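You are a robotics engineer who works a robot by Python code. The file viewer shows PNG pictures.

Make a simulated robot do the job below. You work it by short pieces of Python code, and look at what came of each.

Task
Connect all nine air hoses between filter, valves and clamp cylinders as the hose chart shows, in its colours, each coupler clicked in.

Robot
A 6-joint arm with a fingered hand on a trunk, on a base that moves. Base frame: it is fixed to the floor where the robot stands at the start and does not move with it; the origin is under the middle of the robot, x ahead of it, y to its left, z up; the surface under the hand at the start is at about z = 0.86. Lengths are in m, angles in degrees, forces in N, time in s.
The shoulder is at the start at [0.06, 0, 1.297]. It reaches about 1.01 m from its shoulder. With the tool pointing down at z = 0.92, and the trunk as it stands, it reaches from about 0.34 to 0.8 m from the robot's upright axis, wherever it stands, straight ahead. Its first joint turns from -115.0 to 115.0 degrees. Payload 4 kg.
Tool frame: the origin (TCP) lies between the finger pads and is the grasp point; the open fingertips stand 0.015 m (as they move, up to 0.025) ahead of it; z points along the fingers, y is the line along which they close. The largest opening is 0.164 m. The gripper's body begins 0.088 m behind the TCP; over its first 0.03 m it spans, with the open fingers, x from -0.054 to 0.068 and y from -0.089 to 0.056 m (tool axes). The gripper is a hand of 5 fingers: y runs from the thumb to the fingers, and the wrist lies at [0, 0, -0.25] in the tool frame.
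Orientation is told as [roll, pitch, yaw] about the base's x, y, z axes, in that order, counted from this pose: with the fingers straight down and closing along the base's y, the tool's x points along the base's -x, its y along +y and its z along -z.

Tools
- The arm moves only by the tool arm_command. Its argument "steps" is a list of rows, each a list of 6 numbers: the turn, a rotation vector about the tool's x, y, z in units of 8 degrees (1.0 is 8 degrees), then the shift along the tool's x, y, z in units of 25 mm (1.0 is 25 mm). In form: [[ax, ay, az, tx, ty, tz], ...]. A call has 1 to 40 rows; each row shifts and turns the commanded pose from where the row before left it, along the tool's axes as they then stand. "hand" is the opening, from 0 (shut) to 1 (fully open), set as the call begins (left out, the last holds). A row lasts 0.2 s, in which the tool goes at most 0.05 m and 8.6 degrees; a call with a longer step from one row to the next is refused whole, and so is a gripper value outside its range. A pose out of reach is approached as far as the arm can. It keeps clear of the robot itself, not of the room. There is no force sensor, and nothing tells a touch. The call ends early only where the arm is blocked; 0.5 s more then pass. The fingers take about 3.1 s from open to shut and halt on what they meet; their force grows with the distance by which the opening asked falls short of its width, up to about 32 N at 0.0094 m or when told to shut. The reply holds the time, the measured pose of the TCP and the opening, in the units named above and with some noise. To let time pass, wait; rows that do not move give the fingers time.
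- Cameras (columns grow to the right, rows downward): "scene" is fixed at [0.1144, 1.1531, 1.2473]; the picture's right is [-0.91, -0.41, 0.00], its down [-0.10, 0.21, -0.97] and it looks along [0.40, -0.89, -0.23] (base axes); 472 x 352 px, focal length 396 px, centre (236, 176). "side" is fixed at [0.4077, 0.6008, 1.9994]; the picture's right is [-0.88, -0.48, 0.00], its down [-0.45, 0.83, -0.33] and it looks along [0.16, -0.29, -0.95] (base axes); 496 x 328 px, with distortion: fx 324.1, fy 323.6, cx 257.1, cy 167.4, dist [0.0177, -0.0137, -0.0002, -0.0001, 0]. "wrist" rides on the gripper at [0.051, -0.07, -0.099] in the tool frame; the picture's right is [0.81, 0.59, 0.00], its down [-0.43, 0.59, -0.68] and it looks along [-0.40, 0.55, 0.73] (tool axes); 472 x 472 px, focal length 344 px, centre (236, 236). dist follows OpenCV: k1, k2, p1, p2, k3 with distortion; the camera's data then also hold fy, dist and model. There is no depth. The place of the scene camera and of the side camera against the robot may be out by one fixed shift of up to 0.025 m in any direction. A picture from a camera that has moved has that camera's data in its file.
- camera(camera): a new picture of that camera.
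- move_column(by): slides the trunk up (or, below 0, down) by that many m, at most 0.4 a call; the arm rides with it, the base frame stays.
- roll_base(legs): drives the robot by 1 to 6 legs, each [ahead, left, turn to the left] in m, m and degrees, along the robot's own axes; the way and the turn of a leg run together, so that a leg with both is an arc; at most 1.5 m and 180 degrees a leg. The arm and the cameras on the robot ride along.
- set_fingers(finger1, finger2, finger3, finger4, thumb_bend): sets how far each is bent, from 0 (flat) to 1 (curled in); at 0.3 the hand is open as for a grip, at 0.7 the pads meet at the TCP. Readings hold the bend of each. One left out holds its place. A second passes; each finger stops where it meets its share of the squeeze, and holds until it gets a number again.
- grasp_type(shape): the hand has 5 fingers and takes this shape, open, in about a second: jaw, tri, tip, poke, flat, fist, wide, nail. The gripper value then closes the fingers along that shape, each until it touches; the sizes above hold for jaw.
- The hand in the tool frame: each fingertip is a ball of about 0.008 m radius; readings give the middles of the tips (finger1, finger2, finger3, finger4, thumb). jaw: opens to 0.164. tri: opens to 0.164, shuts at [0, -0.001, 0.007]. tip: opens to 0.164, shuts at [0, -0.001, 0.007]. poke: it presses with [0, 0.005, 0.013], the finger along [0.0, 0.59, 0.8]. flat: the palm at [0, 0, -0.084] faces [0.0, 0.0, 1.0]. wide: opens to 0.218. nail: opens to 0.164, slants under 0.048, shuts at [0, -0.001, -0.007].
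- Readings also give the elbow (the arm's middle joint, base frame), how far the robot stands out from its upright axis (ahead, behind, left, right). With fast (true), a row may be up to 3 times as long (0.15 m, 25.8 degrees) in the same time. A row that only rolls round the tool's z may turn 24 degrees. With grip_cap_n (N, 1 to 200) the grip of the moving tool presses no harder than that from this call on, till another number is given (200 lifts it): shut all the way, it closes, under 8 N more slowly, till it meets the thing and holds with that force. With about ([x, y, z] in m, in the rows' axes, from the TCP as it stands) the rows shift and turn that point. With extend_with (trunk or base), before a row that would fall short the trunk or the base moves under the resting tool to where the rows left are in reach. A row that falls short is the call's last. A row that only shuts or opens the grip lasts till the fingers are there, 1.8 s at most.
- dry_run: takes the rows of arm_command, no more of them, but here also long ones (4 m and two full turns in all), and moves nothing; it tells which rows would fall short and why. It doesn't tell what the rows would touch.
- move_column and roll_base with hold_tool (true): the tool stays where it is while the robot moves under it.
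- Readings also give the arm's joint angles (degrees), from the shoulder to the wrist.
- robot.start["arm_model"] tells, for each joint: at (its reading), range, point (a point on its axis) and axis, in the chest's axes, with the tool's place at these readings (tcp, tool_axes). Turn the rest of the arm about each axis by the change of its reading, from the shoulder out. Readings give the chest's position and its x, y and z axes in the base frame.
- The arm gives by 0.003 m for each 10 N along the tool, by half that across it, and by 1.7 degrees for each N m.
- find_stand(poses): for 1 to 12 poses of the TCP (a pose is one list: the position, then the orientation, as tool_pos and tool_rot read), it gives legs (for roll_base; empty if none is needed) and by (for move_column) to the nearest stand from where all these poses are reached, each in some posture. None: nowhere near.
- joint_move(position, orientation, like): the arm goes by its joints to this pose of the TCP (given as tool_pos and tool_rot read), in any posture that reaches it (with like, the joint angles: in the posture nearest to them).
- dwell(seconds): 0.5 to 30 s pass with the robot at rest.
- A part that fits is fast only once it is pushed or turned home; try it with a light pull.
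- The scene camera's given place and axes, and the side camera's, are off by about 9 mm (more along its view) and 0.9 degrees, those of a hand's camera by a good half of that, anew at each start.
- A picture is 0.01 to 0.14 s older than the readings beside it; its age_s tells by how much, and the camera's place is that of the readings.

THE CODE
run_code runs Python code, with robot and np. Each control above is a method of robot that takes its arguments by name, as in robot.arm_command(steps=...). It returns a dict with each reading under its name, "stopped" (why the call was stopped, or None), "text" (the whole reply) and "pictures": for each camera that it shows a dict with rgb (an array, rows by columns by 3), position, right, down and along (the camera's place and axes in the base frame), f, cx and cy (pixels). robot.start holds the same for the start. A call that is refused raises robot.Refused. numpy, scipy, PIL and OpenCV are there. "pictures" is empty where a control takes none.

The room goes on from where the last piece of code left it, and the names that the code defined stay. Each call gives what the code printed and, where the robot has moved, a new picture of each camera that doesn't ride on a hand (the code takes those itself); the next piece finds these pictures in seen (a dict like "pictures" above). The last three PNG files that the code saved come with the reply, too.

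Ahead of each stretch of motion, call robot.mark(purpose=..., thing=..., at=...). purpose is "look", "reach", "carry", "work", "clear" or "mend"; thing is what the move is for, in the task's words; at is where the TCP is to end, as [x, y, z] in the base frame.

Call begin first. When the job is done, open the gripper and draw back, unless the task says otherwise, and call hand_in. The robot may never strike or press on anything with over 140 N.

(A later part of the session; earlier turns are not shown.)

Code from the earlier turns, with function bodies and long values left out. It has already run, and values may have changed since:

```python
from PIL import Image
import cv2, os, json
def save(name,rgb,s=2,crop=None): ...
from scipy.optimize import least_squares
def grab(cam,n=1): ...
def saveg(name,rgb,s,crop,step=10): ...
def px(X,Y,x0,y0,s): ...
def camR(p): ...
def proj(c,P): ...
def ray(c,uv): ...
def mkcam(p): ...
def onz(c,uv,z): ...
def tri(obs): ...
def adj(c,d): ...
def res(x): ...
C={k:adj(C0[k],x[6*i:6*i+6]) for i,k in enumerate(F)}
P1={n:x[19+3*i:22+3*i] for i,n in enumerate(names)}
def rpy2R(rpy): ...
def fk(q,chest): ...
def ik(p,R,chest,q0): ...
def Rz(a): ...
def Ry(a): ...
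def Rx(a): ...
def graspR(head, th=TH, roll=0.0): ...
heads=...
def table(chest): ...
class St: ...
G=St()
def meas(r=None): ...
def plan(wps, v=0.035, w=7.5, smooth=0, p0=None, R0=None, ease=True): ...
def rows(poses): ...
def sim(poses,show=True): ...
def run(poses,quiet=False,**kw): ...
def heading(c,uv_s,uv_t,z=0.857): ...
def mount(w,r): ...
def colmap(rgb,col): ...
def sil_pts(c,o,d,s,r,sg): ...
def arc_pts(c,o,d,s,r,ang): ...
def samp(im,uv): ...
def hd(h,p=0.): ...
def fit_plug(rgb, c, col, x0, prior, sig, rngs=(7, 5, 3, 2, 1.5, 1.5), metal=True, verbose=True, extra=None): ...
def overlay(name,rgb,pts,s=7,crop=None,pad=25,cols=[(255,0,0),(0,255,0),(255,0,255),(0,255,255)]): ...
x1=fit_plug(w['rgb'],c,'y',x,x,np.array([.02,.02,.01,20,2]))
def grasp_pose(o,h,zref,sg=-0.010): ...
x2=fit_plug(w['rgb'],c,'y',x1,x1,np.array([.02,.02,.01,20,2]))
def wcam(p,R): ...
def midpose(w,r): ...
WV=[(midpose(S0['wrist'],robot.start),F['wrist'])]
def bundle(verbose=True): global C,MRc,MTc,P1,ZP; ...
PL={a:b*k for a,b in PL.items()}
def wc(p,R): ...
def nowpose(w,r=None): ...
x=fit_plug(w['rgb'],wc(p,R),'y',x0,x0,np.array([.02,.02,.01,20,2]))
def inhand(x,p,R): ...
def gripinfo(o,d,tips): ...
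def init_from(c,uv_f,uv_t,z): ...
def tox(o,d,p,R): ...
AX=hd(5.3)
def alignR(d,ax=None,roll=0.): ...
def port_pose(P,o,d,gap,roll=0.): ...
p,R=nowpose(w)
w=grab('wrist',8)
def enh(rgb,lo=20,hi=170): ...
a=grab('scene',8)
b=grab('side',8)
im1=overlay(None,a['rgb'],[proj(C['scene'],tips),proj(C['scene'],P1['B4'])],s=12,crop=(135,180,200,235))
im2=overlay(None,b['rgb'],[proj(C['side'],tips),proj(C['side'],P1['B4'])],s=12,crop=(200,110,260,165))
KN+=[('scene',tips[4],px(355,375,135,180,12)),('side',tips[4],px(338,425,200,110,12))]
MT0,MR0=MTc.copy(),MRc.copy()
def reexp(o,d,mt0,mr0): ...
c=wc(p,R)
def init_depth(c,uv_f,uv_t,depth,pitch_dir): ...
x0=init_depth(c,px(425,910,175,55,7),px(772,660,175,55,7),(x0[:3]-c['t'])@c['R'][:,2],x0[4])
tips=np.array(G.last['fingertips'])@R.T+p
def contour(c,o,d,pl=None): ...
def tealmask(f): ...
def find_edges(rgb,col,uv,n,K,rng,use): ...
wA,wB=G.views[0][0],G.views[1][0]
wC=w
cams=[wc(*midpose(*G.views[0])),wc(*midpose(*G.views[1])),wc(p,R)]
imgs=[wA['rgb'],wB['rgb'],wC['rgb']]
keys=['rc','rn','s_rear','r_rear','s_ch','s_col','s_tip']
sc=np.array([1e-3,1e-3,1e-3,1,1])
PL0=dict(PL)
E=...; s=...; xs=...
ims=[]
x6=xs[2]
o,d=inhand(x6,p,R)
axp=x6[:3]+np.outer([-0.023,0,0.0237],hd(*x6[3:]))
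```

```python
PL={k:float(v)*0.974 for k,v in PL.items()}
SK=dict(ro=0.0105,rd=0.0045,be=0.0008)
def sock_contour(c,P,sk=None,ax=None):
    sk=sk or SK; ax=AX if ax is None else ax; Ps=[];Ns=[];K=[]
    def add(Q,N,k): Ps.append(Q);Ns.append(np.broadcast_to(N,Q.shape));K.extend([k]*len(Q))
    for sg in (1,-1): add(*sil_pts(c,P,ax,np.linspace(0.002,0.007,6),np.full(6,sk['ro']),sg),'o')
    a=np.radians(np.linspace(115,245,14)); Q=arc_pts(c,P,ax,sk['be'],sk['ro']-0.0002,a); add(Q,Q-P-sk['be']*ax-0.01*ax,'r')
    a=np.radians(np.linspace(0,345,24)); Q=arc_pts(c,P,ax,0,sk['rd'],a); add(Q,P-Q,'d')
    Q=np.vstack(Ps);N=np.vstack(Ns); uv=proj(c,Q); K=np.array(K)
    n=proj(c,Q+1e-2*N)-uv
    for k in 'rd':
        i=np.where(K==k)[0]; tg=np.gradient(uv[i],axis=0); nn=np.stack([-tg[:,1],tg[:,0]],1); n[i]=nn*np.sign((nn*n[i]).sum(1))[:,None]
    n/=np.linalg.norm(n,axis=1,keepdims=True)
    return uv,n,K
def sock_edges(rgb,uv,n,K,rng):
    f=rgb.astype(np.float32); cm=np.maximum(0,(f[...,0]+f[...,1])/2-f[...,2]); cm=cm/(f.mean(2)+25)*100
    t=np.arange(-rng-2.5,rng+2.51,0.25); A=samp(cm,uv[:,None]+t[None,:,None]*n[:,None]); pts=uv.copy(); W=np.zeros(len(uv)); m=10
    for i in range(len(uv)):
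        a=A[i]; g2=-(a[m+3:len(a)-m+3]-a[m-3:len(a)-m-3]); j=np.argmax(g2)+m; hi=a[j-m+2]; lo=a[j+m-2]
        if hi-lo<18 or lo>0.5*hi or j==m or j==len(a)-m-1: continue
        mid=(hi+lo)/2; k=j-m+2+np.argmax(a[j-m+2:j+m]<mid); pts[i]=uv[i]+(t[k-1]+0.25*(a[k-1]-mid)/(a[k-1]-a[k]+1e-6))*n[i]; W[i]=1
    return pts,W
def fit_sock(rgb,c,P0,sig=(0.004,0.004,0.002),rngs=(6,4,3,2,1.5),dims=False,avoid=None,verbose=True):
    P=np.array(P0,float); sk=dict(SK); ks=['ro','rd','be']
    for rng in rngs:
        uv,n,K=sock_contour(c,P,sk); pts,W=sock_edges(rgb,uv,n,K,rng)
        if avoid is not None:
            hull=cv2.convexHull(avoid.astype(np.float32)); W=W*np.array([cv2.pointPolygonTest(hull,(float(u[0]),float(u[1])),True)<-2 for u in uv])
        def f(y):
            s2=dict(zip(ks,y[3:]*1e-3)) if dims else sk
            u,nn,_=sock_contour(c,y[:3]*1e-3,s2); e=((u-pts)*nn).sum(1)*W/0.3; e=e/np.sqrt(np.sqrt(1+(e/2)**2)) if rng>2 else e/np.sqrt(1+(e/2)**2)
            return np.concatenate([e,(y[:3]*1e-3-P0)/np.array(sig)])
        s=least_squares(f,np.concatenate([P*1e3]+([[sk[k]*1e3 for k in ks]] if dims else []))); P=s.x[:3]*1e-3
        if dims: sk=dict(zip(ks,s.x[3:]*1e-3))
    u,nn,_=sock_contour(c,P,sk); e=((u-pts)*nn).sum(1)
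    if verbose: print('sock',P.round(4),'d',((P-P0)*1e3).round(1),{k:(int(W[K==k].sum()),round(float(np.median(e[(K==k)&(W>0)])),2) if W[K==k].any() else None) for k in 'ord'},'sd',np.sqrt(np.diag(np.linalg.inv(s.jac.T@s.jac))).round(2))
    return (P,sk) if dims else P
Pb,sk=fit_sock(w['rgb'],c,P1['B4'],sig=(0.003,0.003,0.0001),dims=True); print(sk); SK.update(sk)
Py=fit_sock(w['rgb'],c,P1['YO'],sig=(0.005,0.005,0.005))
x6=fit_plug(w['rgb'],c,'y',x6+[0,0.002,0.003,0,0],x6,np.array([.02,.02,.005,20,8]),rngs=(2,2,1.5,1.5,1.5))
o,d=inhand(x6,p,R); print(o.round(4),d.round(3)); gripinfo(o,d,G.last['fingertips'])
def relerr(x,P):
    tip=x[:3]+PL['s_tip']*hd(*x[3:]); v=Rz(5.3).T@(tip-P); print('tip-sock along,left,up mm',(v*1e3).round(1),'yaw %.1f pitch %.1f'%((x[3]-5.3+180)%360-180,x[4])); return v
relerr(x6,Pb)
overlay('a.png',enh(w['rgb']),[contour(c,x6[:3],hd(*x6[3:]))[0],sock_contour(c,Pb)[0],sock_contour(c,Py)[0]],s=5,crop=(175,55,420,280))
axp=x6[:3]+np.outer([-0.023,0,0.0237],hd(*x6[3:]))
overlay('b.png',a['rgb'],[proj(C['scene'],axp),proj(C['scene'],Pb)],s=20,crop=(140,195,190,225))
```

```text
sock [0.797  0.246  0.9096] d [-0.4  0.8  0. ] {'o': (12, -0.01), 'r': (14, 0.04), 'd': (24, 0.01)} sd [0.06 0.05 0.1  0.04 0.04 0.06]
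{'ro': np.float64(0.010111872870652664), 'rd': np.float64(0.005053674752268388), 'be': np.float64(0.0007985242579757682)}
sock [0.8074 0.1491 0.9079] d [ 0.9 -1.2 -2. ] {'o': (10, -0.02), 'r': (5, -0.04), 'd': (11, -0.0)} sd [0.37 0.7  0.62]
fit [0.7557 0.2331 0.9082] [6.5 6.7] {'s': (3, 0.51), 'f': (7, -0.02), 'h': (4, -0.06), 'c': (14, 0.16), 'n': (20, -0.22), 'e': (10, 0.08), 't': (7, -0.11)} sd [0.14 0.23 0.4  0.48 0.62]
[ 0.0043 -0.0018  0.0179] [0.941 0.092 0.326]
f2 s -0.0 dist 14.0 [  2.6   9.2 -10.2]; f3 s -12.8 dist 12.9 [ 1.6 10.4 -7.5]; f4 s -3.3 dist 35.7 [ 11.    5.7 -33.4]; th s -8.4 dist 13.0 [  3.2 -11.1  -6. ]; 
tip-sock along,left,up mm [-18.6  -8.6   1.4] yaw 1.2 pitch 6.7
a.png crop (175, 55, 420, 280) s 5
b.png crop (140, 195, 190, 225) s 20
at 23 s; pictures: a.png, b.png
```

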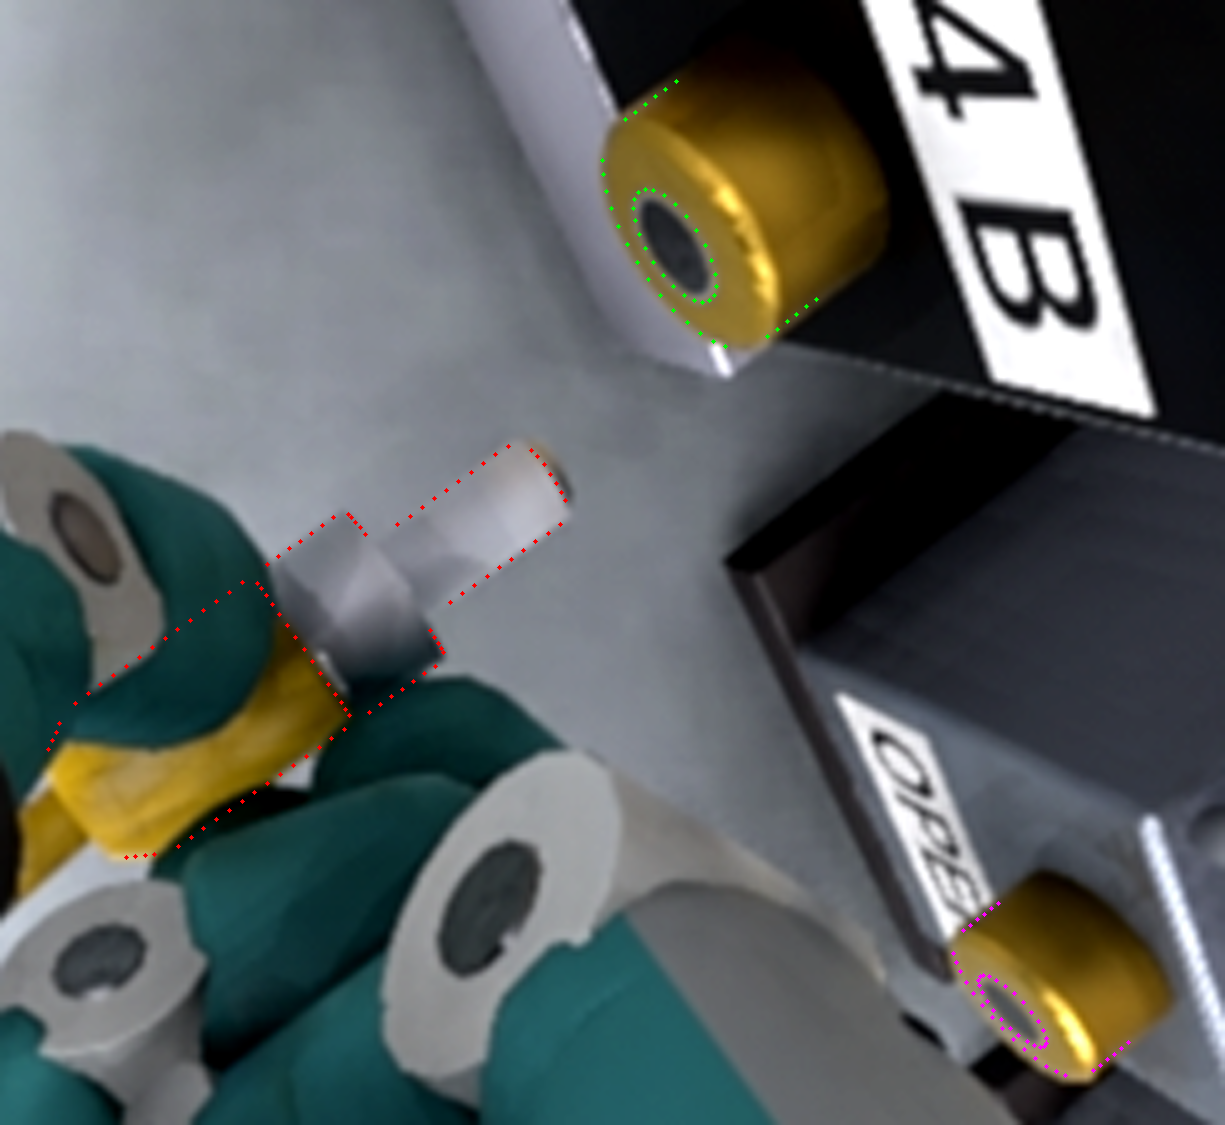

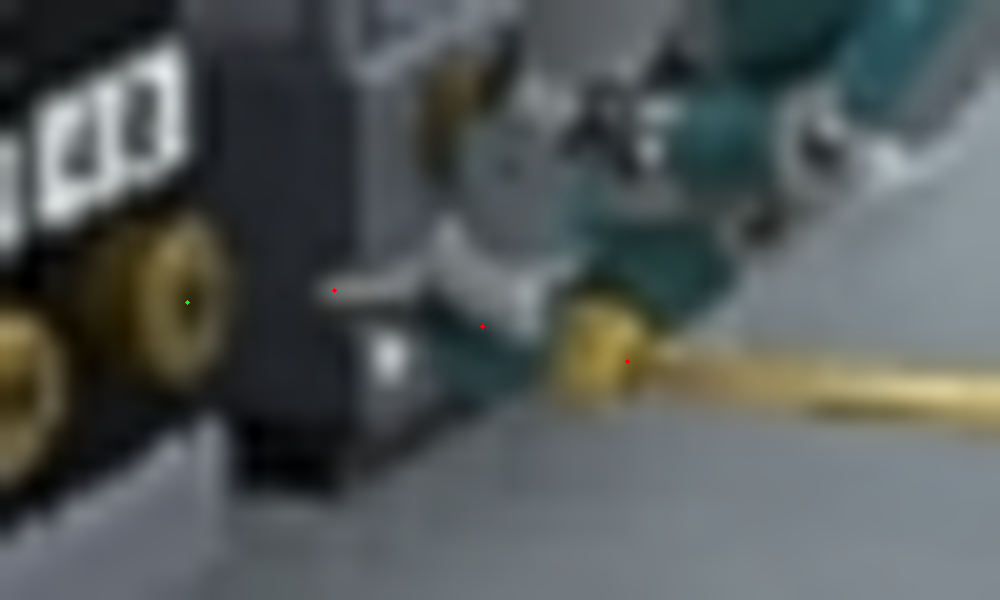

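```python
def look(port,col,n=6,rngs=(3,2,2,1.5,1.5),show=True,sock=True,x0=None,scene=False):
    global w,p,R,c,x,o,d,Pm
    w=grab('wrist',n); p,R=nowpose(w); c=wc(p,R)
    if x0 is None: x0=tox(o,d,p,R)
    x=fit_plug(w['rgb'],c,col,x0,x0,np.array([.01,.01,.004,10,6]),rngs=rngs)
    o,d=inhand(x,p,R); print('inhand',o.round(4),d.round(3),'tilt %.1f'%np.degrees(np.arctan2(d[2],d[0]))); gripinfo(o,d,G.last['fingertips'])
    pts=[contour(c,x[:3],hd(*x[3:]))[0]]
    if port:
        if sock: Pm=fit_sock(w['rgb'],c,P1[port],avoid=pts[0][contour(c,x[:3],hd(*x[3:]))[2]!='s'])
        relerr(x,Pm); pts.append(sock_contour(c,Pm)[0])
    if show:
        hi=max(140,np.percentile(w['rgb'][80:240,180:360],97)); im=overlay(None,enh(w['rgb'],5,hi),pts,s=5,crop=(170,60,380,250))
        if scene and port:
            a=grab('scene',6); u=proj(C['scene'],Pm)[0].astype(int); axp=x[:3]+np.outer([PL['s_rear'],0,PL['s_tip']],hd(*x[3:]))
            i2=overlay(None,a['rgb'],[proj(C['scene'],axp),proj(C['scene'],Pm)],s=16,crop=(max(0,u[0]-10),u[1]-25,max(0,u[0]-10)+45,u[1]+25))
            im=np.hstack([im,np.vstack([i2,np.zeros((im.shape[0]-i2.shape[0],i2.shape[1],3),np.uint8)])])
        Image.fromarray(im).save('a.png')
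def target(gap,roll,pitch=0.,P=None):
    P=Pm if P is None else P
    Rn=alignR(d,hd(5.3,pitch),roll); pn=P-AX*gap-Rn@(o+d*PL['s_tip'])
    dR=R@G.R.T
    return pn-(p-G.p),dR.T@Rn
Pm=Pb
robot.mark(purpose='carry',thing='yellow hose coupler to valve 4B',at=[0.775,0.243,0.92])
pn,Rn=target(0.005,12,1.)
ps=plan([(pn,Rn)],v=0.008,w=5,smooth=1); sim(ps); r=run(ps); print(r['bend'],r['fingertips'])
look('B4','y',scene=True)
```

```text
rows 4 min [-19.  61.   0.  73.  -6.  15.  76.] max [-16.  63.   0.  80.  24.  23. 103.] end [-16.  63.   0.  73.  24.  23.  76.] err 0.0 maxstep 15.5
t 25.3 stopped None pos [0.7567, 0.2343, 0.9255] err mm [-0.2 -0.6  0.9] deg [-0.1 -0.1  0.1] q [-15.3, 63.0, 0.0, 73.6, 24.9, 22.8, 75.4]
[1.0, 0.68, 0.73, 0.84, 0.77] [[-0.0207, 0.0069, -0.0461], [0.0069, 0.0074, 0.0077], [-0.0038, 0.0014, 0.0027], [0.0122, 0.0036, -0.0166], [0.0, -0.0103, 0.0068]]
fit [0.7662 0.2414 0.9096] [1.8 1.4] {'s': (0, None), 'f': (0, None), 'h': (0, None), 'c': (7, 0.08), 'n': (0, None), 'e': (0, None), 't': (0, None)} sd [9.96 0.6  2.83 5.56 5.92]
inhand [ 0.0037 -0.0016  0.0184] [0.94  0.149 0.306] tilt 18.0
f2 s 1.1 dist 14.3 [  2.2   8.9 -11. ]; f3 s -11.4 dist 13.5 [  3.2   4.7 -12.2]; f4 s -2.0 dist 36.4 [ 10.3   5.5 -34.4]; th s -8.3 dist 12.4 [ 4.1 -7.4 -9.1]; 
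sock [0.7971 0.245  0.9088] d [-0.3 -0.3 -0.7] {'o': (12, -0.0), 'r': (0, None), 'd': (8, 0.03)} sd [0.15 0.12 0.52]
tip-sock along,left,up mm [-7.1 -2.2  1.3] yaw -3.5 pitch 1.4
at 26 s; pictures: scene, side, a.png
```

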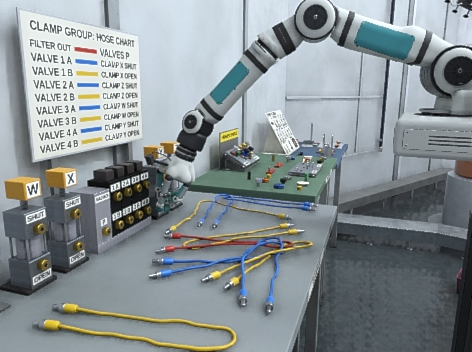

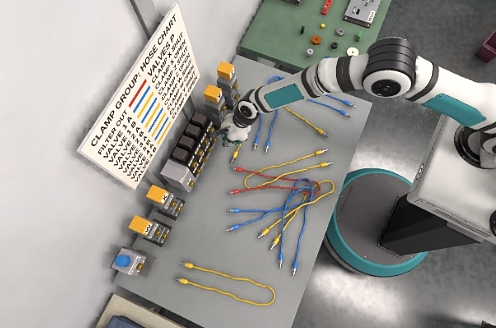

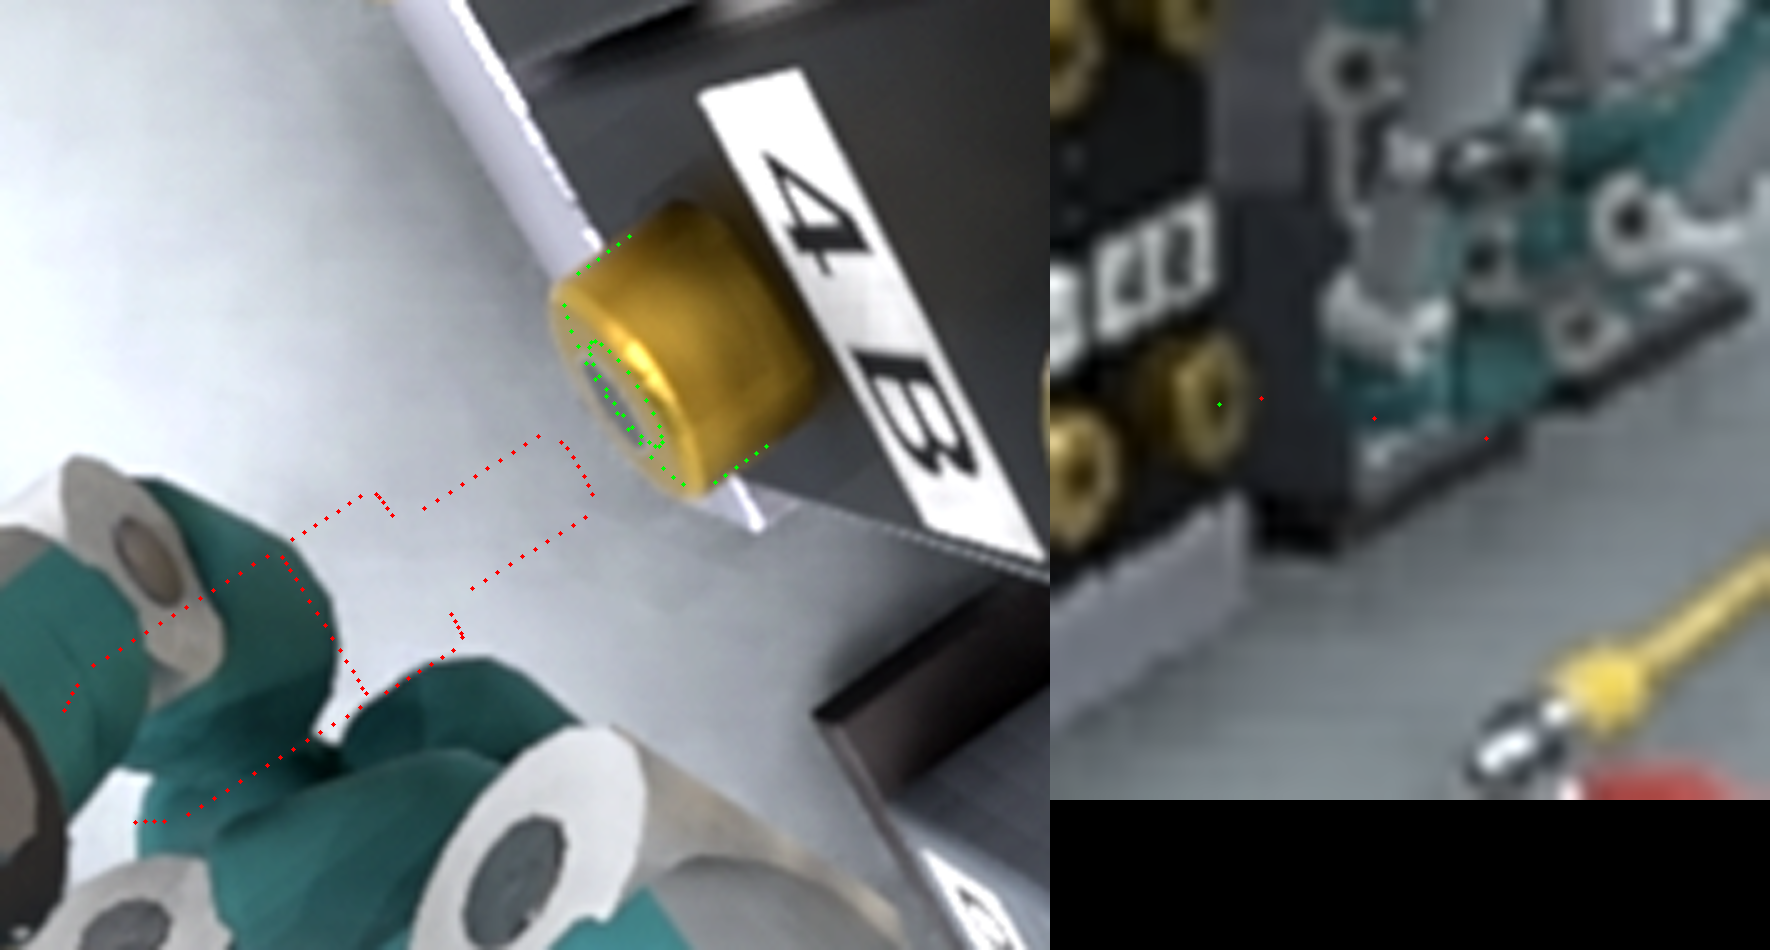

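```python
a=grab('scene',6); b=grab('side',6)
save('a.png',a['rgb'],8,(150,185,290,260)); save('b.png',b['rgb'],8,(205,105,345,200))
save('w.png',w['rgb'],2)
```

```text
at 26 s; pictures: a.png, b.png, w.png
```

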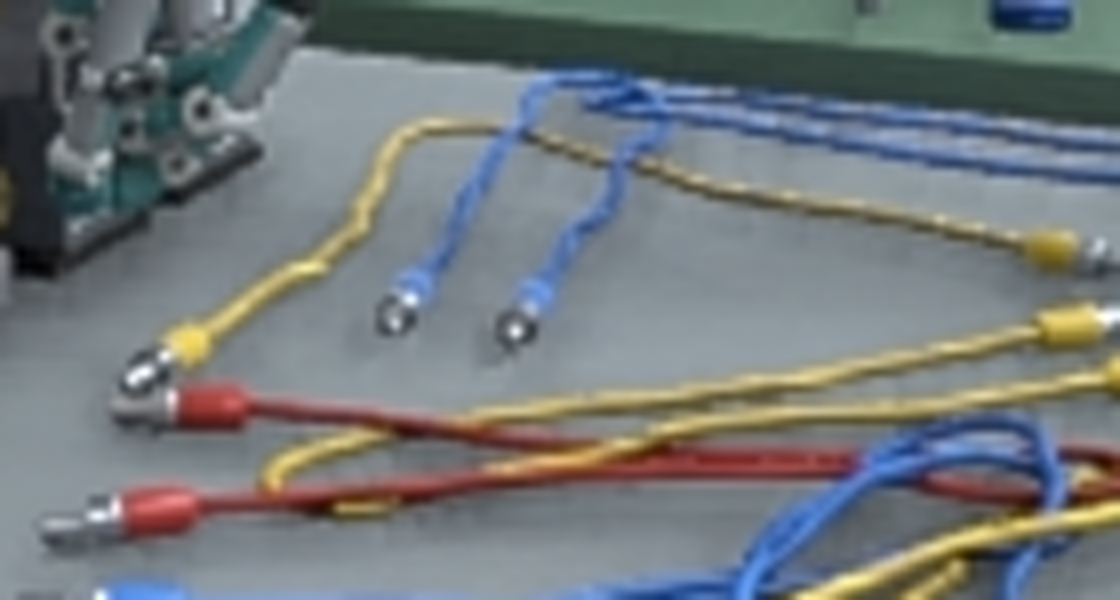

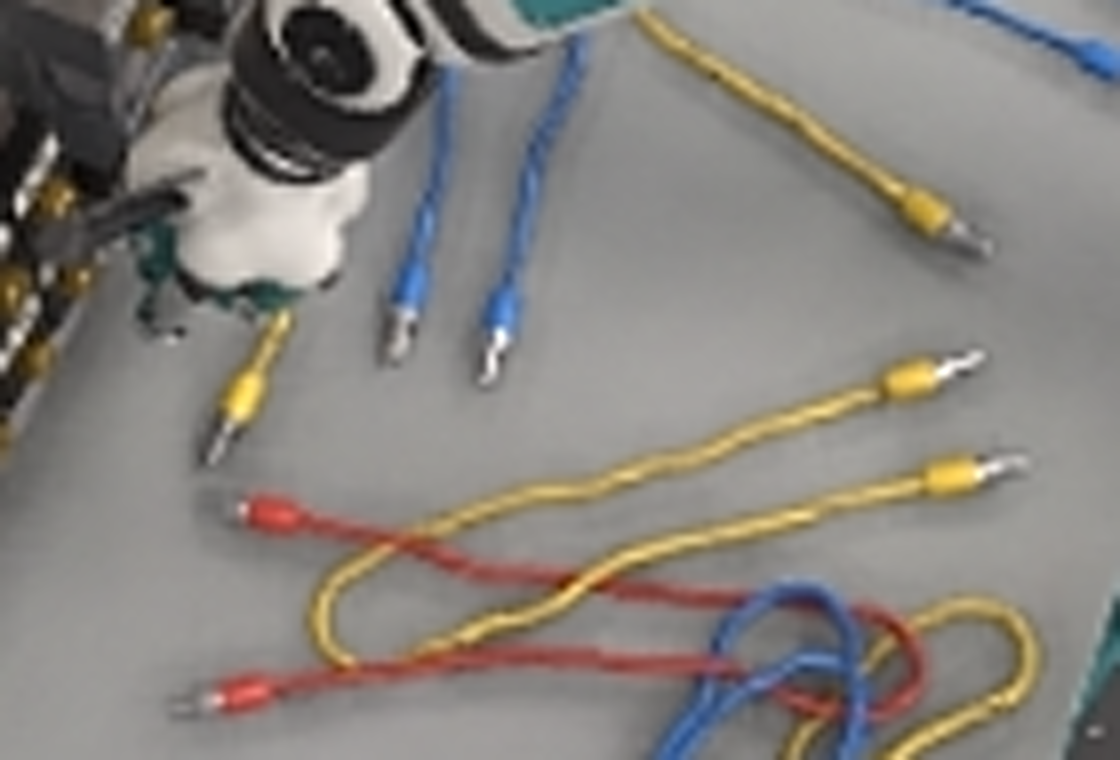

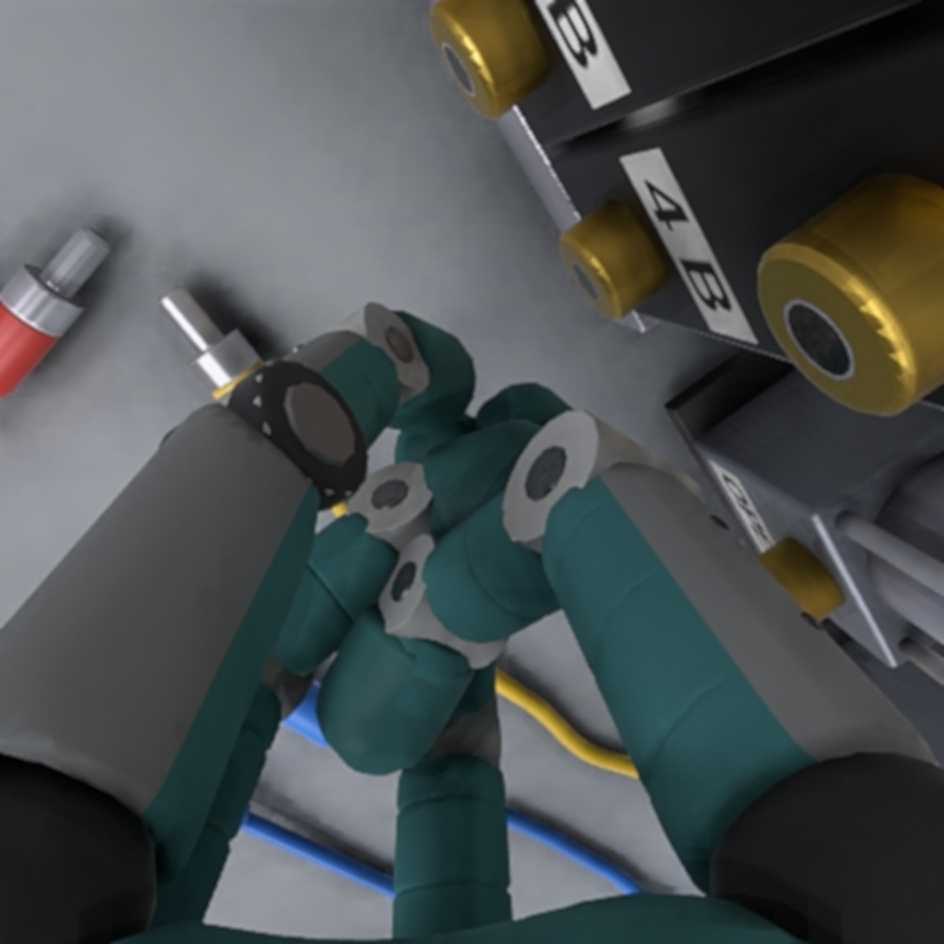

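```python
ob={}
for n,uv in dict(B3=(457,68),B4=(584,282),A4=(819,339)).items():
    P0_=onz(c,px(*uv,0,0,2),P1[n][2]); Pn=fit_sock(w['rgb'],c,P0_,rngs=(3,2,1.5)); ob[n]=proj(c,Pn)[0]; print(n,((Pn-P1[n])*1e3).round(1))
WV.append((midpose(w,G.last),ob)); WV[3][1]['B4']=proj(dict(cams[2]),Pb)[0]
bundle()
TH=35.; YAW=18.
def graspR(head,th=None,roll=0.):
    th=TH if th is None else th
    return Rz(head)@Rx(roll)@Ry(-th)@np.diag([1.,-1,-1])@Rz(-YAW)
UU=Rz(YAW)[:,0]; VV=Rz(YAW)[:,1]
REF=-0.0047*UU+np.array([0,0,0.007])
SG=-0.0155
def grasp_pose(o,h,zref,sg=None):
    R=graspR(h); p=np.array([o[0],o[1],0])+(SG if sg is None else sg)*hd(h)+[0,0,zref]
    return p-R@REF,R
def chest(): return np.array(G.last['chest position']),np.array(G.last['chest axes']).T
def ikw(p,R,q0):
    ch,A=chest(); return ik(A.T@(p-ch),A.T@R,np.zeros(3),q0)
def fkw(q):
    ch,A=chest(); p,R,_=fk(q,np.zeros(3)); return ch+A@p,A@R
cen,h,L=heading(C['side'],px(243,398,205,105,8),px(205,465,205,105,8),ZP); print(cen,h,L)
print(init_from(c,px(240,383,0,0,2),px(175,300,0,0,2),ZP))
of=cen+0.012*hd(h)
pg,Rg=grasp_pose(of,h,ZP+0.001)
pre=pg-Rg[:,2]*0.045
ps=plan([(G.p-AX*0.025+[0,0,0.01],graspR(25,28)),(pre,Rg)],v=0.02,smooth=1.5); Q,e=sim(ps); print(Q.round(0))
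```

```text
sock [0.791  0.29   0.9104] d [ 0.  -0.4  0.7] {'o': (8, 0.03), 'r': (8, -0.26), 'd': (13, 0.08)} sd [0.14 0.05 0.59]
B3 [-1.6 -0.   0.7]
sock [0.7959 0.2449 0.9089] d [ 0.5 -0.1 -0.6] {'o': (12, 0.03), 'r': (8, -0.38), 'd': (11, 0.02)} sd [0.13 0.12 0.49]
B4 [-1.5 -0.3 -0.6]
sock [0.7952 0.2453 0.9857] d [-0.9  0.7  1.2] {'o': (8, -0.1), 'r': (14, 0.23), 'd': (24, 0.07)} sd [0.08 0.07 0.14]
A4 [-1.2  0.6  1.2]
rms 0.6 
 [[  9.2 -28.3   5.   -0.9   0.2   0.3]
 [  9.  -17.3   3.1   0.6  -0.7   0.7]
 [  0.6   4.   -2.2   0.7   0.2  -0.2]] 
sd mount [1.06 1.11 1.17 0.18 0.18 0.23] ZP 0.8685 0.0011
[[ 0.1 -0.7 -0.2 -0.2  0.  -0. ]
 [ 0.4  0.3 -0.   0.  -0.  -0. ]
 [-0.3  0.   0.1 -0.   0.  -0. ]
 [-0.4 -0.8  0.3 -0.  -0.   0. ]
 [ 0.7  0.1 -0.   0.  -0.  -0. ]]
F [0.7496 0.7347 0.9847]
WS [0.7595 0.6262 0.9849]
WO [0.7601 0.6262 0.9099]
XS [0.7693 0.5276 0.9848]
XO [0.7699 0.5267 0.91  ]
P [0.779  0.4303 0.9099]
A1 [0.7834 0.3794 0.9848]
A2 [0.7879 0.3347 0.9847]
A3 [0.7918 0.2899 0.9848]
A4 [0.7963 0.2451 0.9846]
B1 [0.7831 0.3793 0.91  ]
B2 [0.7879 0.3346 0.9099]
B3 [0.7918 0.2901 0.9099]
B4 [0.7964 0.2453 0.9099]
YS [0.806  0.1509 0.9849]
YO [0.8058 0.1507 0.9101]
ZS [0.816  0.0532 0.9849]
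ZO [0.8159 0.052  0.9099]
Yd1 [ 0.474  -0.0401  0.8683]
[0.71520676 0.25068616 0.8685479 ] 92.17211307878843 0.037346065857807864
[ 0.71534639  0.25847474  0.8685479  92.55366677  0.        ]
rows 16 min [-18.  58.   0.  63.  20.  11. -44.] max [-7. 71.  0. 86. 58. 53. 74.] end [ -7.  71.   0.  63.  46.  53. -44.] err 0.0 maxstep 24.2
[[-16.  63.   0.  74.  24.  22.  74.]
 [-16.  62.   0.  76.  23.  20.  70.]
 [-17.  61.   0.  79.  21.  17.  64.]
 [-17.  59.   0.  81.  20.  15.  58.]
 [-18.  58.   0.  84.  20.  12.  52.]
 [-17.  58.   0.  85.  27.  11.  38.]
 [-16.  58.   0.  86.  44.  12.  14.]
 [-14.  58.   0.  85.  53.  16.  -3.]
 [-13.  59.   0.  84.  57.  21. -14.]
 [-11.  61.   0.  82.  58.  26. -21.]
 [-10.  62.   0.  79.  56.  31. -27.]
 [ -9.  64.   0.  76.  54.  36. -32.]
 [ -8.  66.   0.  73.  52.  41. -36.]
 [ -7.  68.   0.  69.  49.  46. -40.]
 [ -7.  70.   0.  64.  47.  51. -43.]
 [ -7.  71.   0.  63.  46.  53. -44.]]
at 26 s; pictures: none, as the robot has not moved
```

```python
HA=5.5; AX=hd(HA)
def tab(ch,items):
    out=[]
    for n in items:
        if n in heads: pp=P1[n]+[0,0,0.01]; hh=heads[n]
        else: pp=P1[n]-0.025*AX+[0,0,0.005]; hh=HA
        j1=-np.degrees(np.arctan2(pp[1]-ch[1],pp[0]-ch[0]-0.06)); best=None
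        for j5 in (0,50,-50):
            q,e=ik(pp,graspR(hh),np.array(ch),[j1,60,0,80,j5,40,72-hh-j1-j5])
            if e<0.05 and q[5]>0 and q[3]>0 and abs(q[4])<170: best=q; break
        if best is None: best=q
        out.append('%s:%d/%d/%d/%d%s'%(n,best[3],best[4],best[5],best[6],'!' if e>0.05 else ''))
    print(ch,' '.join(out))
for z in (1.297,1.2,1.12): tab([0,0,z],['B4','B2','YO','ZO','A4','A2','YS','ZS','Yd2','Yc1','Yc2','Bc1','Bc2','Bd1','Bd2'])
for ch in ([-0.045,0.45,1.12],[-0.045,0.45,1.03],[-0.09,0.45,1.1]): tab(ch,['F','WO','XO','P','B1','B3','WS','A1','A3','Ya1','Ya2','Yb1','Yb2','R1','R2','Ba1','Ba2','Bb1','Bb2'])
```

```text
[0, 0, 1.297] B4:77/-66/10/151 B2:68/-53/16/144 YO:82/-83/4/162 ZO:83/109/1/-38 A4:82/-47/12/132 A2:73/-44/19/134 YS:86/-39/6/117 ZS:87/12/4/58 Yd2:88/7/63/-101 Yc1:96/-17/56/-119 Yc2:98/-9/56/-114 Bc1:61/40/59/-56 Bc2:76/43/53/-63 Bd1:90/-10/60/-116 Bd2:93/-7/58/-113
[0, 0, 1.2] B4:82/-42/13/127 B2:74/-41/20/131 YO:87/-32/8/110 ZO:88/9/6/61 A4:84/-30/19/114 A2:75/-33/25/122 YS:89/-18/14/96 ZS:90/4/12/66 Yd2:94/7/69/-100 Yc1:102/-16/63/-121 Yc2:105/-9/63/-115 Bc1:69/38/62/-53 Bc2:83/41/57/-59 Bd1:97/-10/66/-117 Bd2:100/-7/64/-114
[0, 0, 1.12] B4:84/-29/19/113 B2:75/-32/25/121 YO:89/-17/14/95 ZO:90/4/13/66 A4:83/-21/26/105 A2:74/-26/32/114 YS:87/-11/22/89 ZS:89/2/21/68 Yd2:97/7/76/-99 Yc1:105/-15/70/-124 Yc2:107/-8/70/-117 Bc1:72/37/67/-50 Bc2:85/38/62/-54 Bd1:100/-9/72/-118 Bd2:103/-6/71/-115
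[-0.045, 0.45, 1.12] F:79/-23/28/109 WO:87/-21/15/101 XO:89/-1/13/73 P:88/19/15/46 B1:85/26/17/35 B3:78/31/23/24 WS:86/-14/23/94 A1:84/18/24/43 A3:77/24/29/32 Ya1:103/8/3/62 Ya2:101/-30/5/105 Yb1:123/59/41/-60 Yb2:125/50/47/-68 R1:96/59/24/-18 R2:99/57/36/-34 Ba1:114/78/21/-38 Ba2:114/66/32/-45 Bb1:119/33/58/-78 Bb2:130/36/53/-80
[-0.045, 0.45, 1.03] F:74/-18/38/103 WO:86/-13/24/92 XO:88/0/22/73 P:86/12/24/53 B1:84/17/26/44 B3:77/23/31/33 WS:82/-10/33/89 A1:80/13/34/49 A3:72/19/39/38 Ya1:102/2/13/68 Ya2:101/-10/14/85 Yb1:123/49/48/-46 Yb2:125/43/55/-56 R1:96/45/30/-2 R2:99/48/41/-22 Ba1:114/54/25/-12 Ba2:113/53/37/-28 Bb1:119/30/68/-71 Bb2:130/32/64/-71
[-0.09, 0.45, 1.1] F:66/-18/34/102 WO:76/-13/22/92 XO:78/0/20/72 P:76/12/22/52 B1:73/18/24/44 B3:65/23/29/34 WS:74/-10/29/88 A1:71/14/31/49 A3:63/19/36/39 Ya1:93/8/10/61 Ya2:92/-8/10/82 Yb1:116/54/43/-52 Yb2:118/47/50/-61 R1:86/48/27/-4 R2:89/50/39/-25 Ba1:106/63/22/-21 Ba2:105/58/34/-34 Bb1:111/31/63/-73 Bb2:123/35/57/-75
at 26 s; pictures: none, as the robot has not moved
```

```python
robot.mark(purpose='mend',thing='yellow hose coupler',at=[float(v) for v in pg])
r=robot.set_fingers(finger2=0.648,finger3=0.625,thumb_bend=0.615); G.last=r; print(r['bend'],r['fingertips'])
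r=run(ps,grip_cap_n=12); print(r['bend'],r['fingertips'])
r=robot.move_column(by=-0.16,hold_tool=True); G.last=r; print(r['text'])
print(robot.dry_run(steps=[[0,0,0,0,0,0]])['text']); print((np.array(G.last['fingertips'])@G.R.T+G.p).round(4))
def look_table(col,x0,n=3,show=True,rngs=(12,9,7,5,3,2,2,1.5,1.5),zs=0.004):
    global w,p,R,c,x,o,d
    w=grab('wrist',n); p,R=nowpose(w); c=wc(p,R); print('off',((p-G.p)*1e3).round(1))
    x=fit_plug(w['rgb'],c,col,x0,x0,np.array([.02,.02,zs,20,3]),rngs=rngs)
    o,d=inhand(x,p,R)
    if show: overlay('a.png',w['rgb'],[contour(c,x[:3],hd(*x[3:]))[0]],s=4,crop=(110,30,380,270))
look_table('y',np.array([*of,h,0]))
```

```text
[1.0, 0.64, 0.62, 0.84, 0.61] [[-0.0207, 0.0069, -0.0461], [0.0126, 0.0158, 0.0068], [-0.0143, 0.0188, 0.0068], [0.0122, 0.0036, -0.0166], [-0.0005, -0.03, 0.0093]]
t 30.5 stopped None pos [0.7169, 0.2206, 0.9156] err mm [ 0.6 -0.6  0.8] deg [ 0.2 -0.1 -0.2] q [-6.6, 71.0, 0.0, 63.0, 46.0, 52.9, -44.4]
[1.0, 0.64, 0.62, 0.84, 0.61] [[-0.0207, 0.0069, -0.0461], [0.0126, 0.0158, 0.0068], [-0.0139, 0.0201, 0.0059], [0.0122, 0.0036, -0.0166], [-0.0001, -0.0266, 0.0071]]
clock: 33.4
tool_pos: [0.7171, 0.2208, 0.916]
tool_rot: [12.3, 33.0, -66.1]
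gripper_width: 0.0512
shape: fingers
bend: [1.0, 0.64, 0.62, 0.84, 0.61]
fingertips: [[-0.0207, 0.0069, -0.0461], [0.0126, 0.0158, 0.0068], [-0.0139, 0.0201, 0.0059], [0.0122, 0.0036, -0.0166], [-0.0001, -0.0266, 0.0071]]
joint angles: [-6.6, 53.7, 0.0, 70.0, 41.2, 60.4, -36.0]
elbow: [0.3656, 0.0364, 1.3142]
trunk travel left (down, up): [-0.665, 0.325]
robot x, y, heading: [-0.0002, 0.0016, -0.1]
stands out: [0.786, 0.308, 0.308, 0.308]
chest position: [0.0023, 0.0011, 1.1367]
chest axes: [[1.0, 0.0, -0.0022], [0.0, 1.0, -0.0013], [0.0022, 0.0013, 1.0]]
every row is in reach
fingertips at the last pose, as now bent (base frame): [[0.732, 0.181, 0.944], [0.728, 0.239, 0.919], [0.741, 0.22, 0.906], [0.718, 0.222, 0.935], [0.693, 0.218, 0.905]]
[[0.7308 0.1809 0.9425]
 [0.7268 0.2394 0.9189]
 [0.7398 0.2198 0.906 ]
 [0.7159 0.2221 0.9357]
 [0.6912 0.2175 0.9043]]
off [1.1 0.9 1.1]
fit [0.7179 0.2629 0.8672] [95.1  2.9] {'s': (27, 0.02), 'f': (15, 0.16), 'h': (4, -0.02), 'c': (10, -0.62), 'n': (16, -0.1), 'e': (10, -0.28), 't': (6, 0.77)} sd [0.29 0.32 0.53 0.41 0.7 ]
a.png crop (110, 30, 380, 270) s 4
at 33 s; pictures: scene, side, a.png
```

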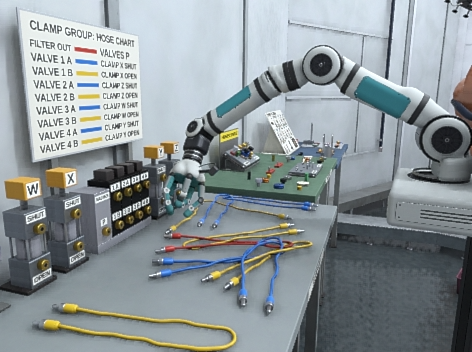

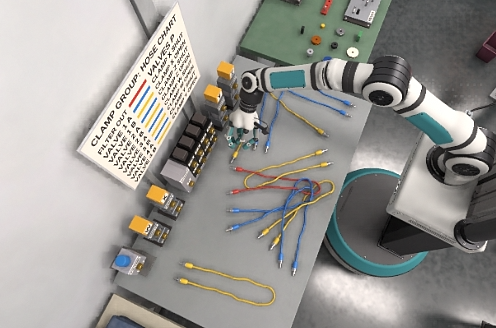

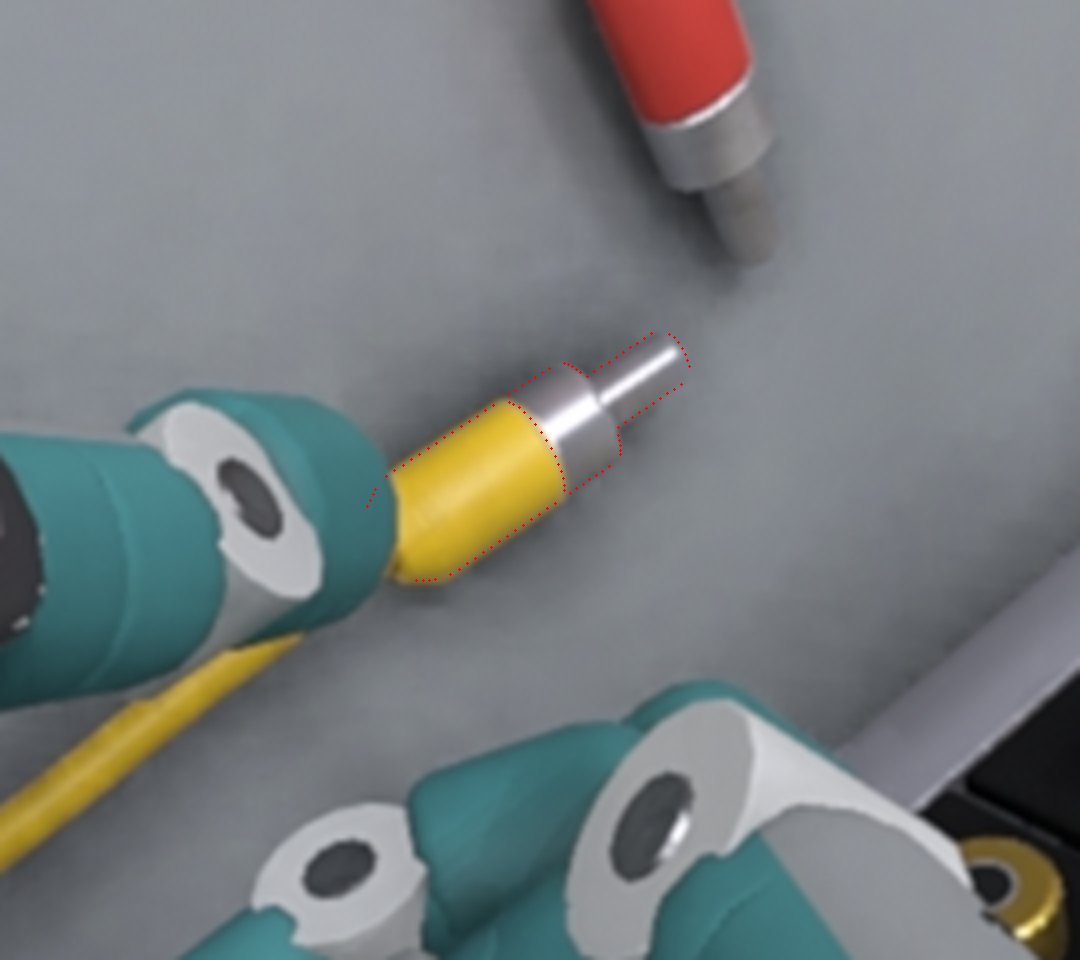

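```python
G.p,G.R=meas()
def tocmd(pn,Rn):
    dR=R@G.R.T
    return pn-(p-G.p),dR.T@Rn
def gripinfo(o,d,tips):
    up=np.cross(d,-VV); up/=np.linalg.norm(up); lf=np.cross(up,d)
    for nme,t in zip(['f2','f3','th'],np.array(tips)[[1,2,4]]):
        v=t-o; s=v@d; vp=v-s*d; print(nme,'s %.1f left %.1f up %.1f (%.1f)'%(s*1e3,vp@lf*1e3,vp@up*1e3,np.linalg.norm(vp)*1e3),end='; ')
    print()
pg,Rg=tocmd(*grasp_pose(x[:3],x[3],x[2]+0.0012))
ps=plan([(pg+[0,0,0.008]-hd(x[3])*0.003,Rg,0.014),(pg,Rg,0.005)],smooth=1); r=run(ps); print(r['bend'],r['fingertips'])
look_table('y',x,rngs=(5,3,2,1.5,1.5)); gripinfo(o,d,G.last['fingertips'])
```

```text
t 35.1 stopped None pos [0.7197, 0.2444, 0.8786] err mm [ 0.7 -1.5  1.7] deg [ 0.   0.  -0.1] q [-8.6, 59.3, 0.0, 65.6, 41.5, 59.9, -37.3]
[1.0, 0.64, 0.63, 0.84, 0.6] [[-0.0207, 0.0069, -0.0461], [0.0126, 0.0158, 0.0068], [-0.0125, 0.0187, 0.0064], [0.0122, 0.0036, -0.0166], [-0.0001, -0.0245, 0.0052]]
off [0.7 0.1 1.1]
fit [0.7182 0.2618 0.8676] [94.6  1.7] {'s': (20, -0.05), 'f': (15, 0.03), 'h': (6, -0.02), 'c': (9, -0.18), 'n': (15, 0.1), 'e': (10, -0.1), 't': (7, 0.12)} sd [0.23 0.21 0.36 0.28 0.44]
a.png crop (110, 30, 380, 270) s 4
f2 s 2.4 left -11.2 up 14.4 (18.3); f3 s -17.0 left -21.8 up 2.2 (21.9); th s -19.2 left 23.1 up 2.3 (23.2);
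at 35 s; pictures: scene, side, a.png
```

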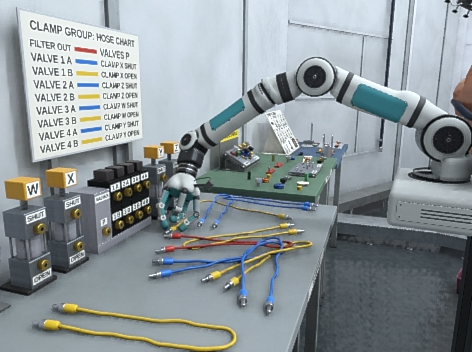

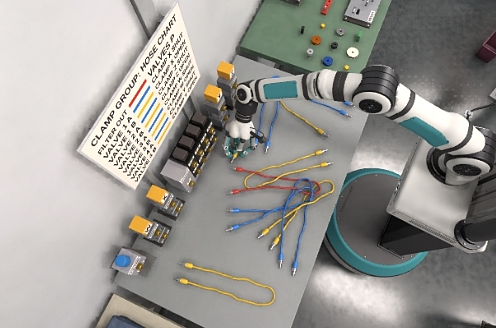

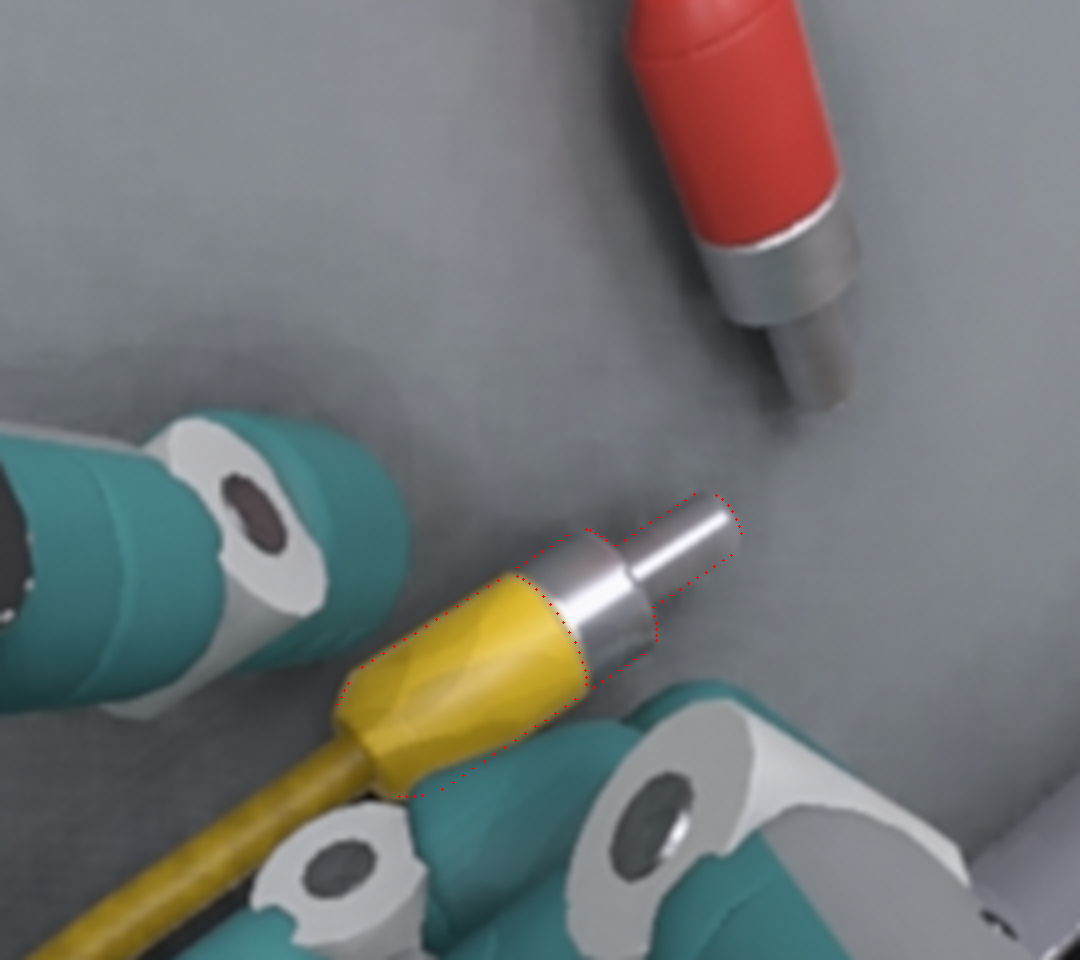

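```python
r=robot.set_fingers(finger2=0.655,finger3=0.68,thumb_bend=0.68); G.last=r; print(r['clock'],r['bend'],r['fingertips'])
r=run([(G.p,G.R)]); print(r['bend'],r['fingertips'])
look(None,'y',n=3,x0=x); im1=np.array(Image.open('a.png'))
r=run(plan([(G.p+[0,0,0.025],G.R)],v=0.008,smooth=1)); print(r['bend'],r['fingertips'])
look(None,'y',n=3); im2=np.array(Image.open('a.png'))
Image.fromarray(np.hstack([im1[250:,:850],im2[250:,:850]])).save('a.png')
```

```text
36.0 [1.0, 0.65, 0.64, 0.84, 0.64] [[-0.0207, 0.0069, -0.0461], [0.0109, 0.0152, 0.0065], [-0.0112, 0.016, 0.0068], [0.0122, 0.0036, -0.0166], [-0.0005, -0.0203, 0.0062]]
t 36.3 stopped None pos [0.7195, 0.2442, 0.8788] err mm [ 0.5 -1.7  1.9] deg [ 0.   0.  -0.1] q [-8.6, 59.3, 0.0, 65.5, 41.4, 60.0, -37.3]
[1.0, 0.65, 0.64, 0.84, 0.64] [[-0.0207, 0.0069, -0.0461], [0.0109, 0.0152, 0.0065], [-0.0112, 0.016, 0.0068], [0.0122, 0.0036, -0.0166], [-0.0005, -0.0203, 0.0062]]
fit [0.7183 0.2618 0.8674] [94.3  1.6] {'s': (12, -0.07), 'f': (15, 0.06), 'h': (4, -0.04), 'c': (9, 0.13), 'n': (16, 0.19), 'e': (10, -0.24), 't': (7, -0.01)} sd [0.27 0.25 0.41 0.31 0.45]
inhand [0.0065 0.0024 0.018 ] [0.79  0.269 0.55 ] tilt 34.8
f2 s 0.6 left -10.8 up 14.1 (17.7); f3 s -16.5 left -18.6 up 2.4 (18.7); th s -18.2 left 19.2 up 2.3 (19.4); 
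t 37.6 stopped None pos [0.7196, 0.2465, 0.9014] err mm [ 0.6  0.6 -0.5] deg [ 0.  -0.3 -0.3] q [-8.7, 56.9, 0.0, 66.4, 40.9, 60.9, -36.2]
[1.0, 0.65, 0.64, 0.84, 0.65] [[-0.0207, 0.0069, -0.0461], [0.0109, 0.0152, 0.0065], [-0.0112, 0.016, 0.0068], [0.0122, 0.0036, -0.0166], [0.0005, -0.0213, 0.0068]]
fit [0.7181 0.2641 0.8895] [97.   0.9] {'s': (2, -0.55), 'f': (0, None), 'h': (0, None), 'c': (6, -0.01), 'n': (1, -0.78), 'e': (2, -0.0), 't': (0, None)} sd [2.17 2.2  3.7  3.5  5.3 ]
inhand [0.0067 0.0019 0.0191] [0.798 0.221 0.561] tilt 35.1
f2 s -0.8 left -11.4 up 15.0 (18.8); f3 s -18.1 left -18.3 up 3.1 (18.6); th s -17.0 left 20.8 up 2.8 (21.0);
at 38 s; pictures: scene, side, a.png
```

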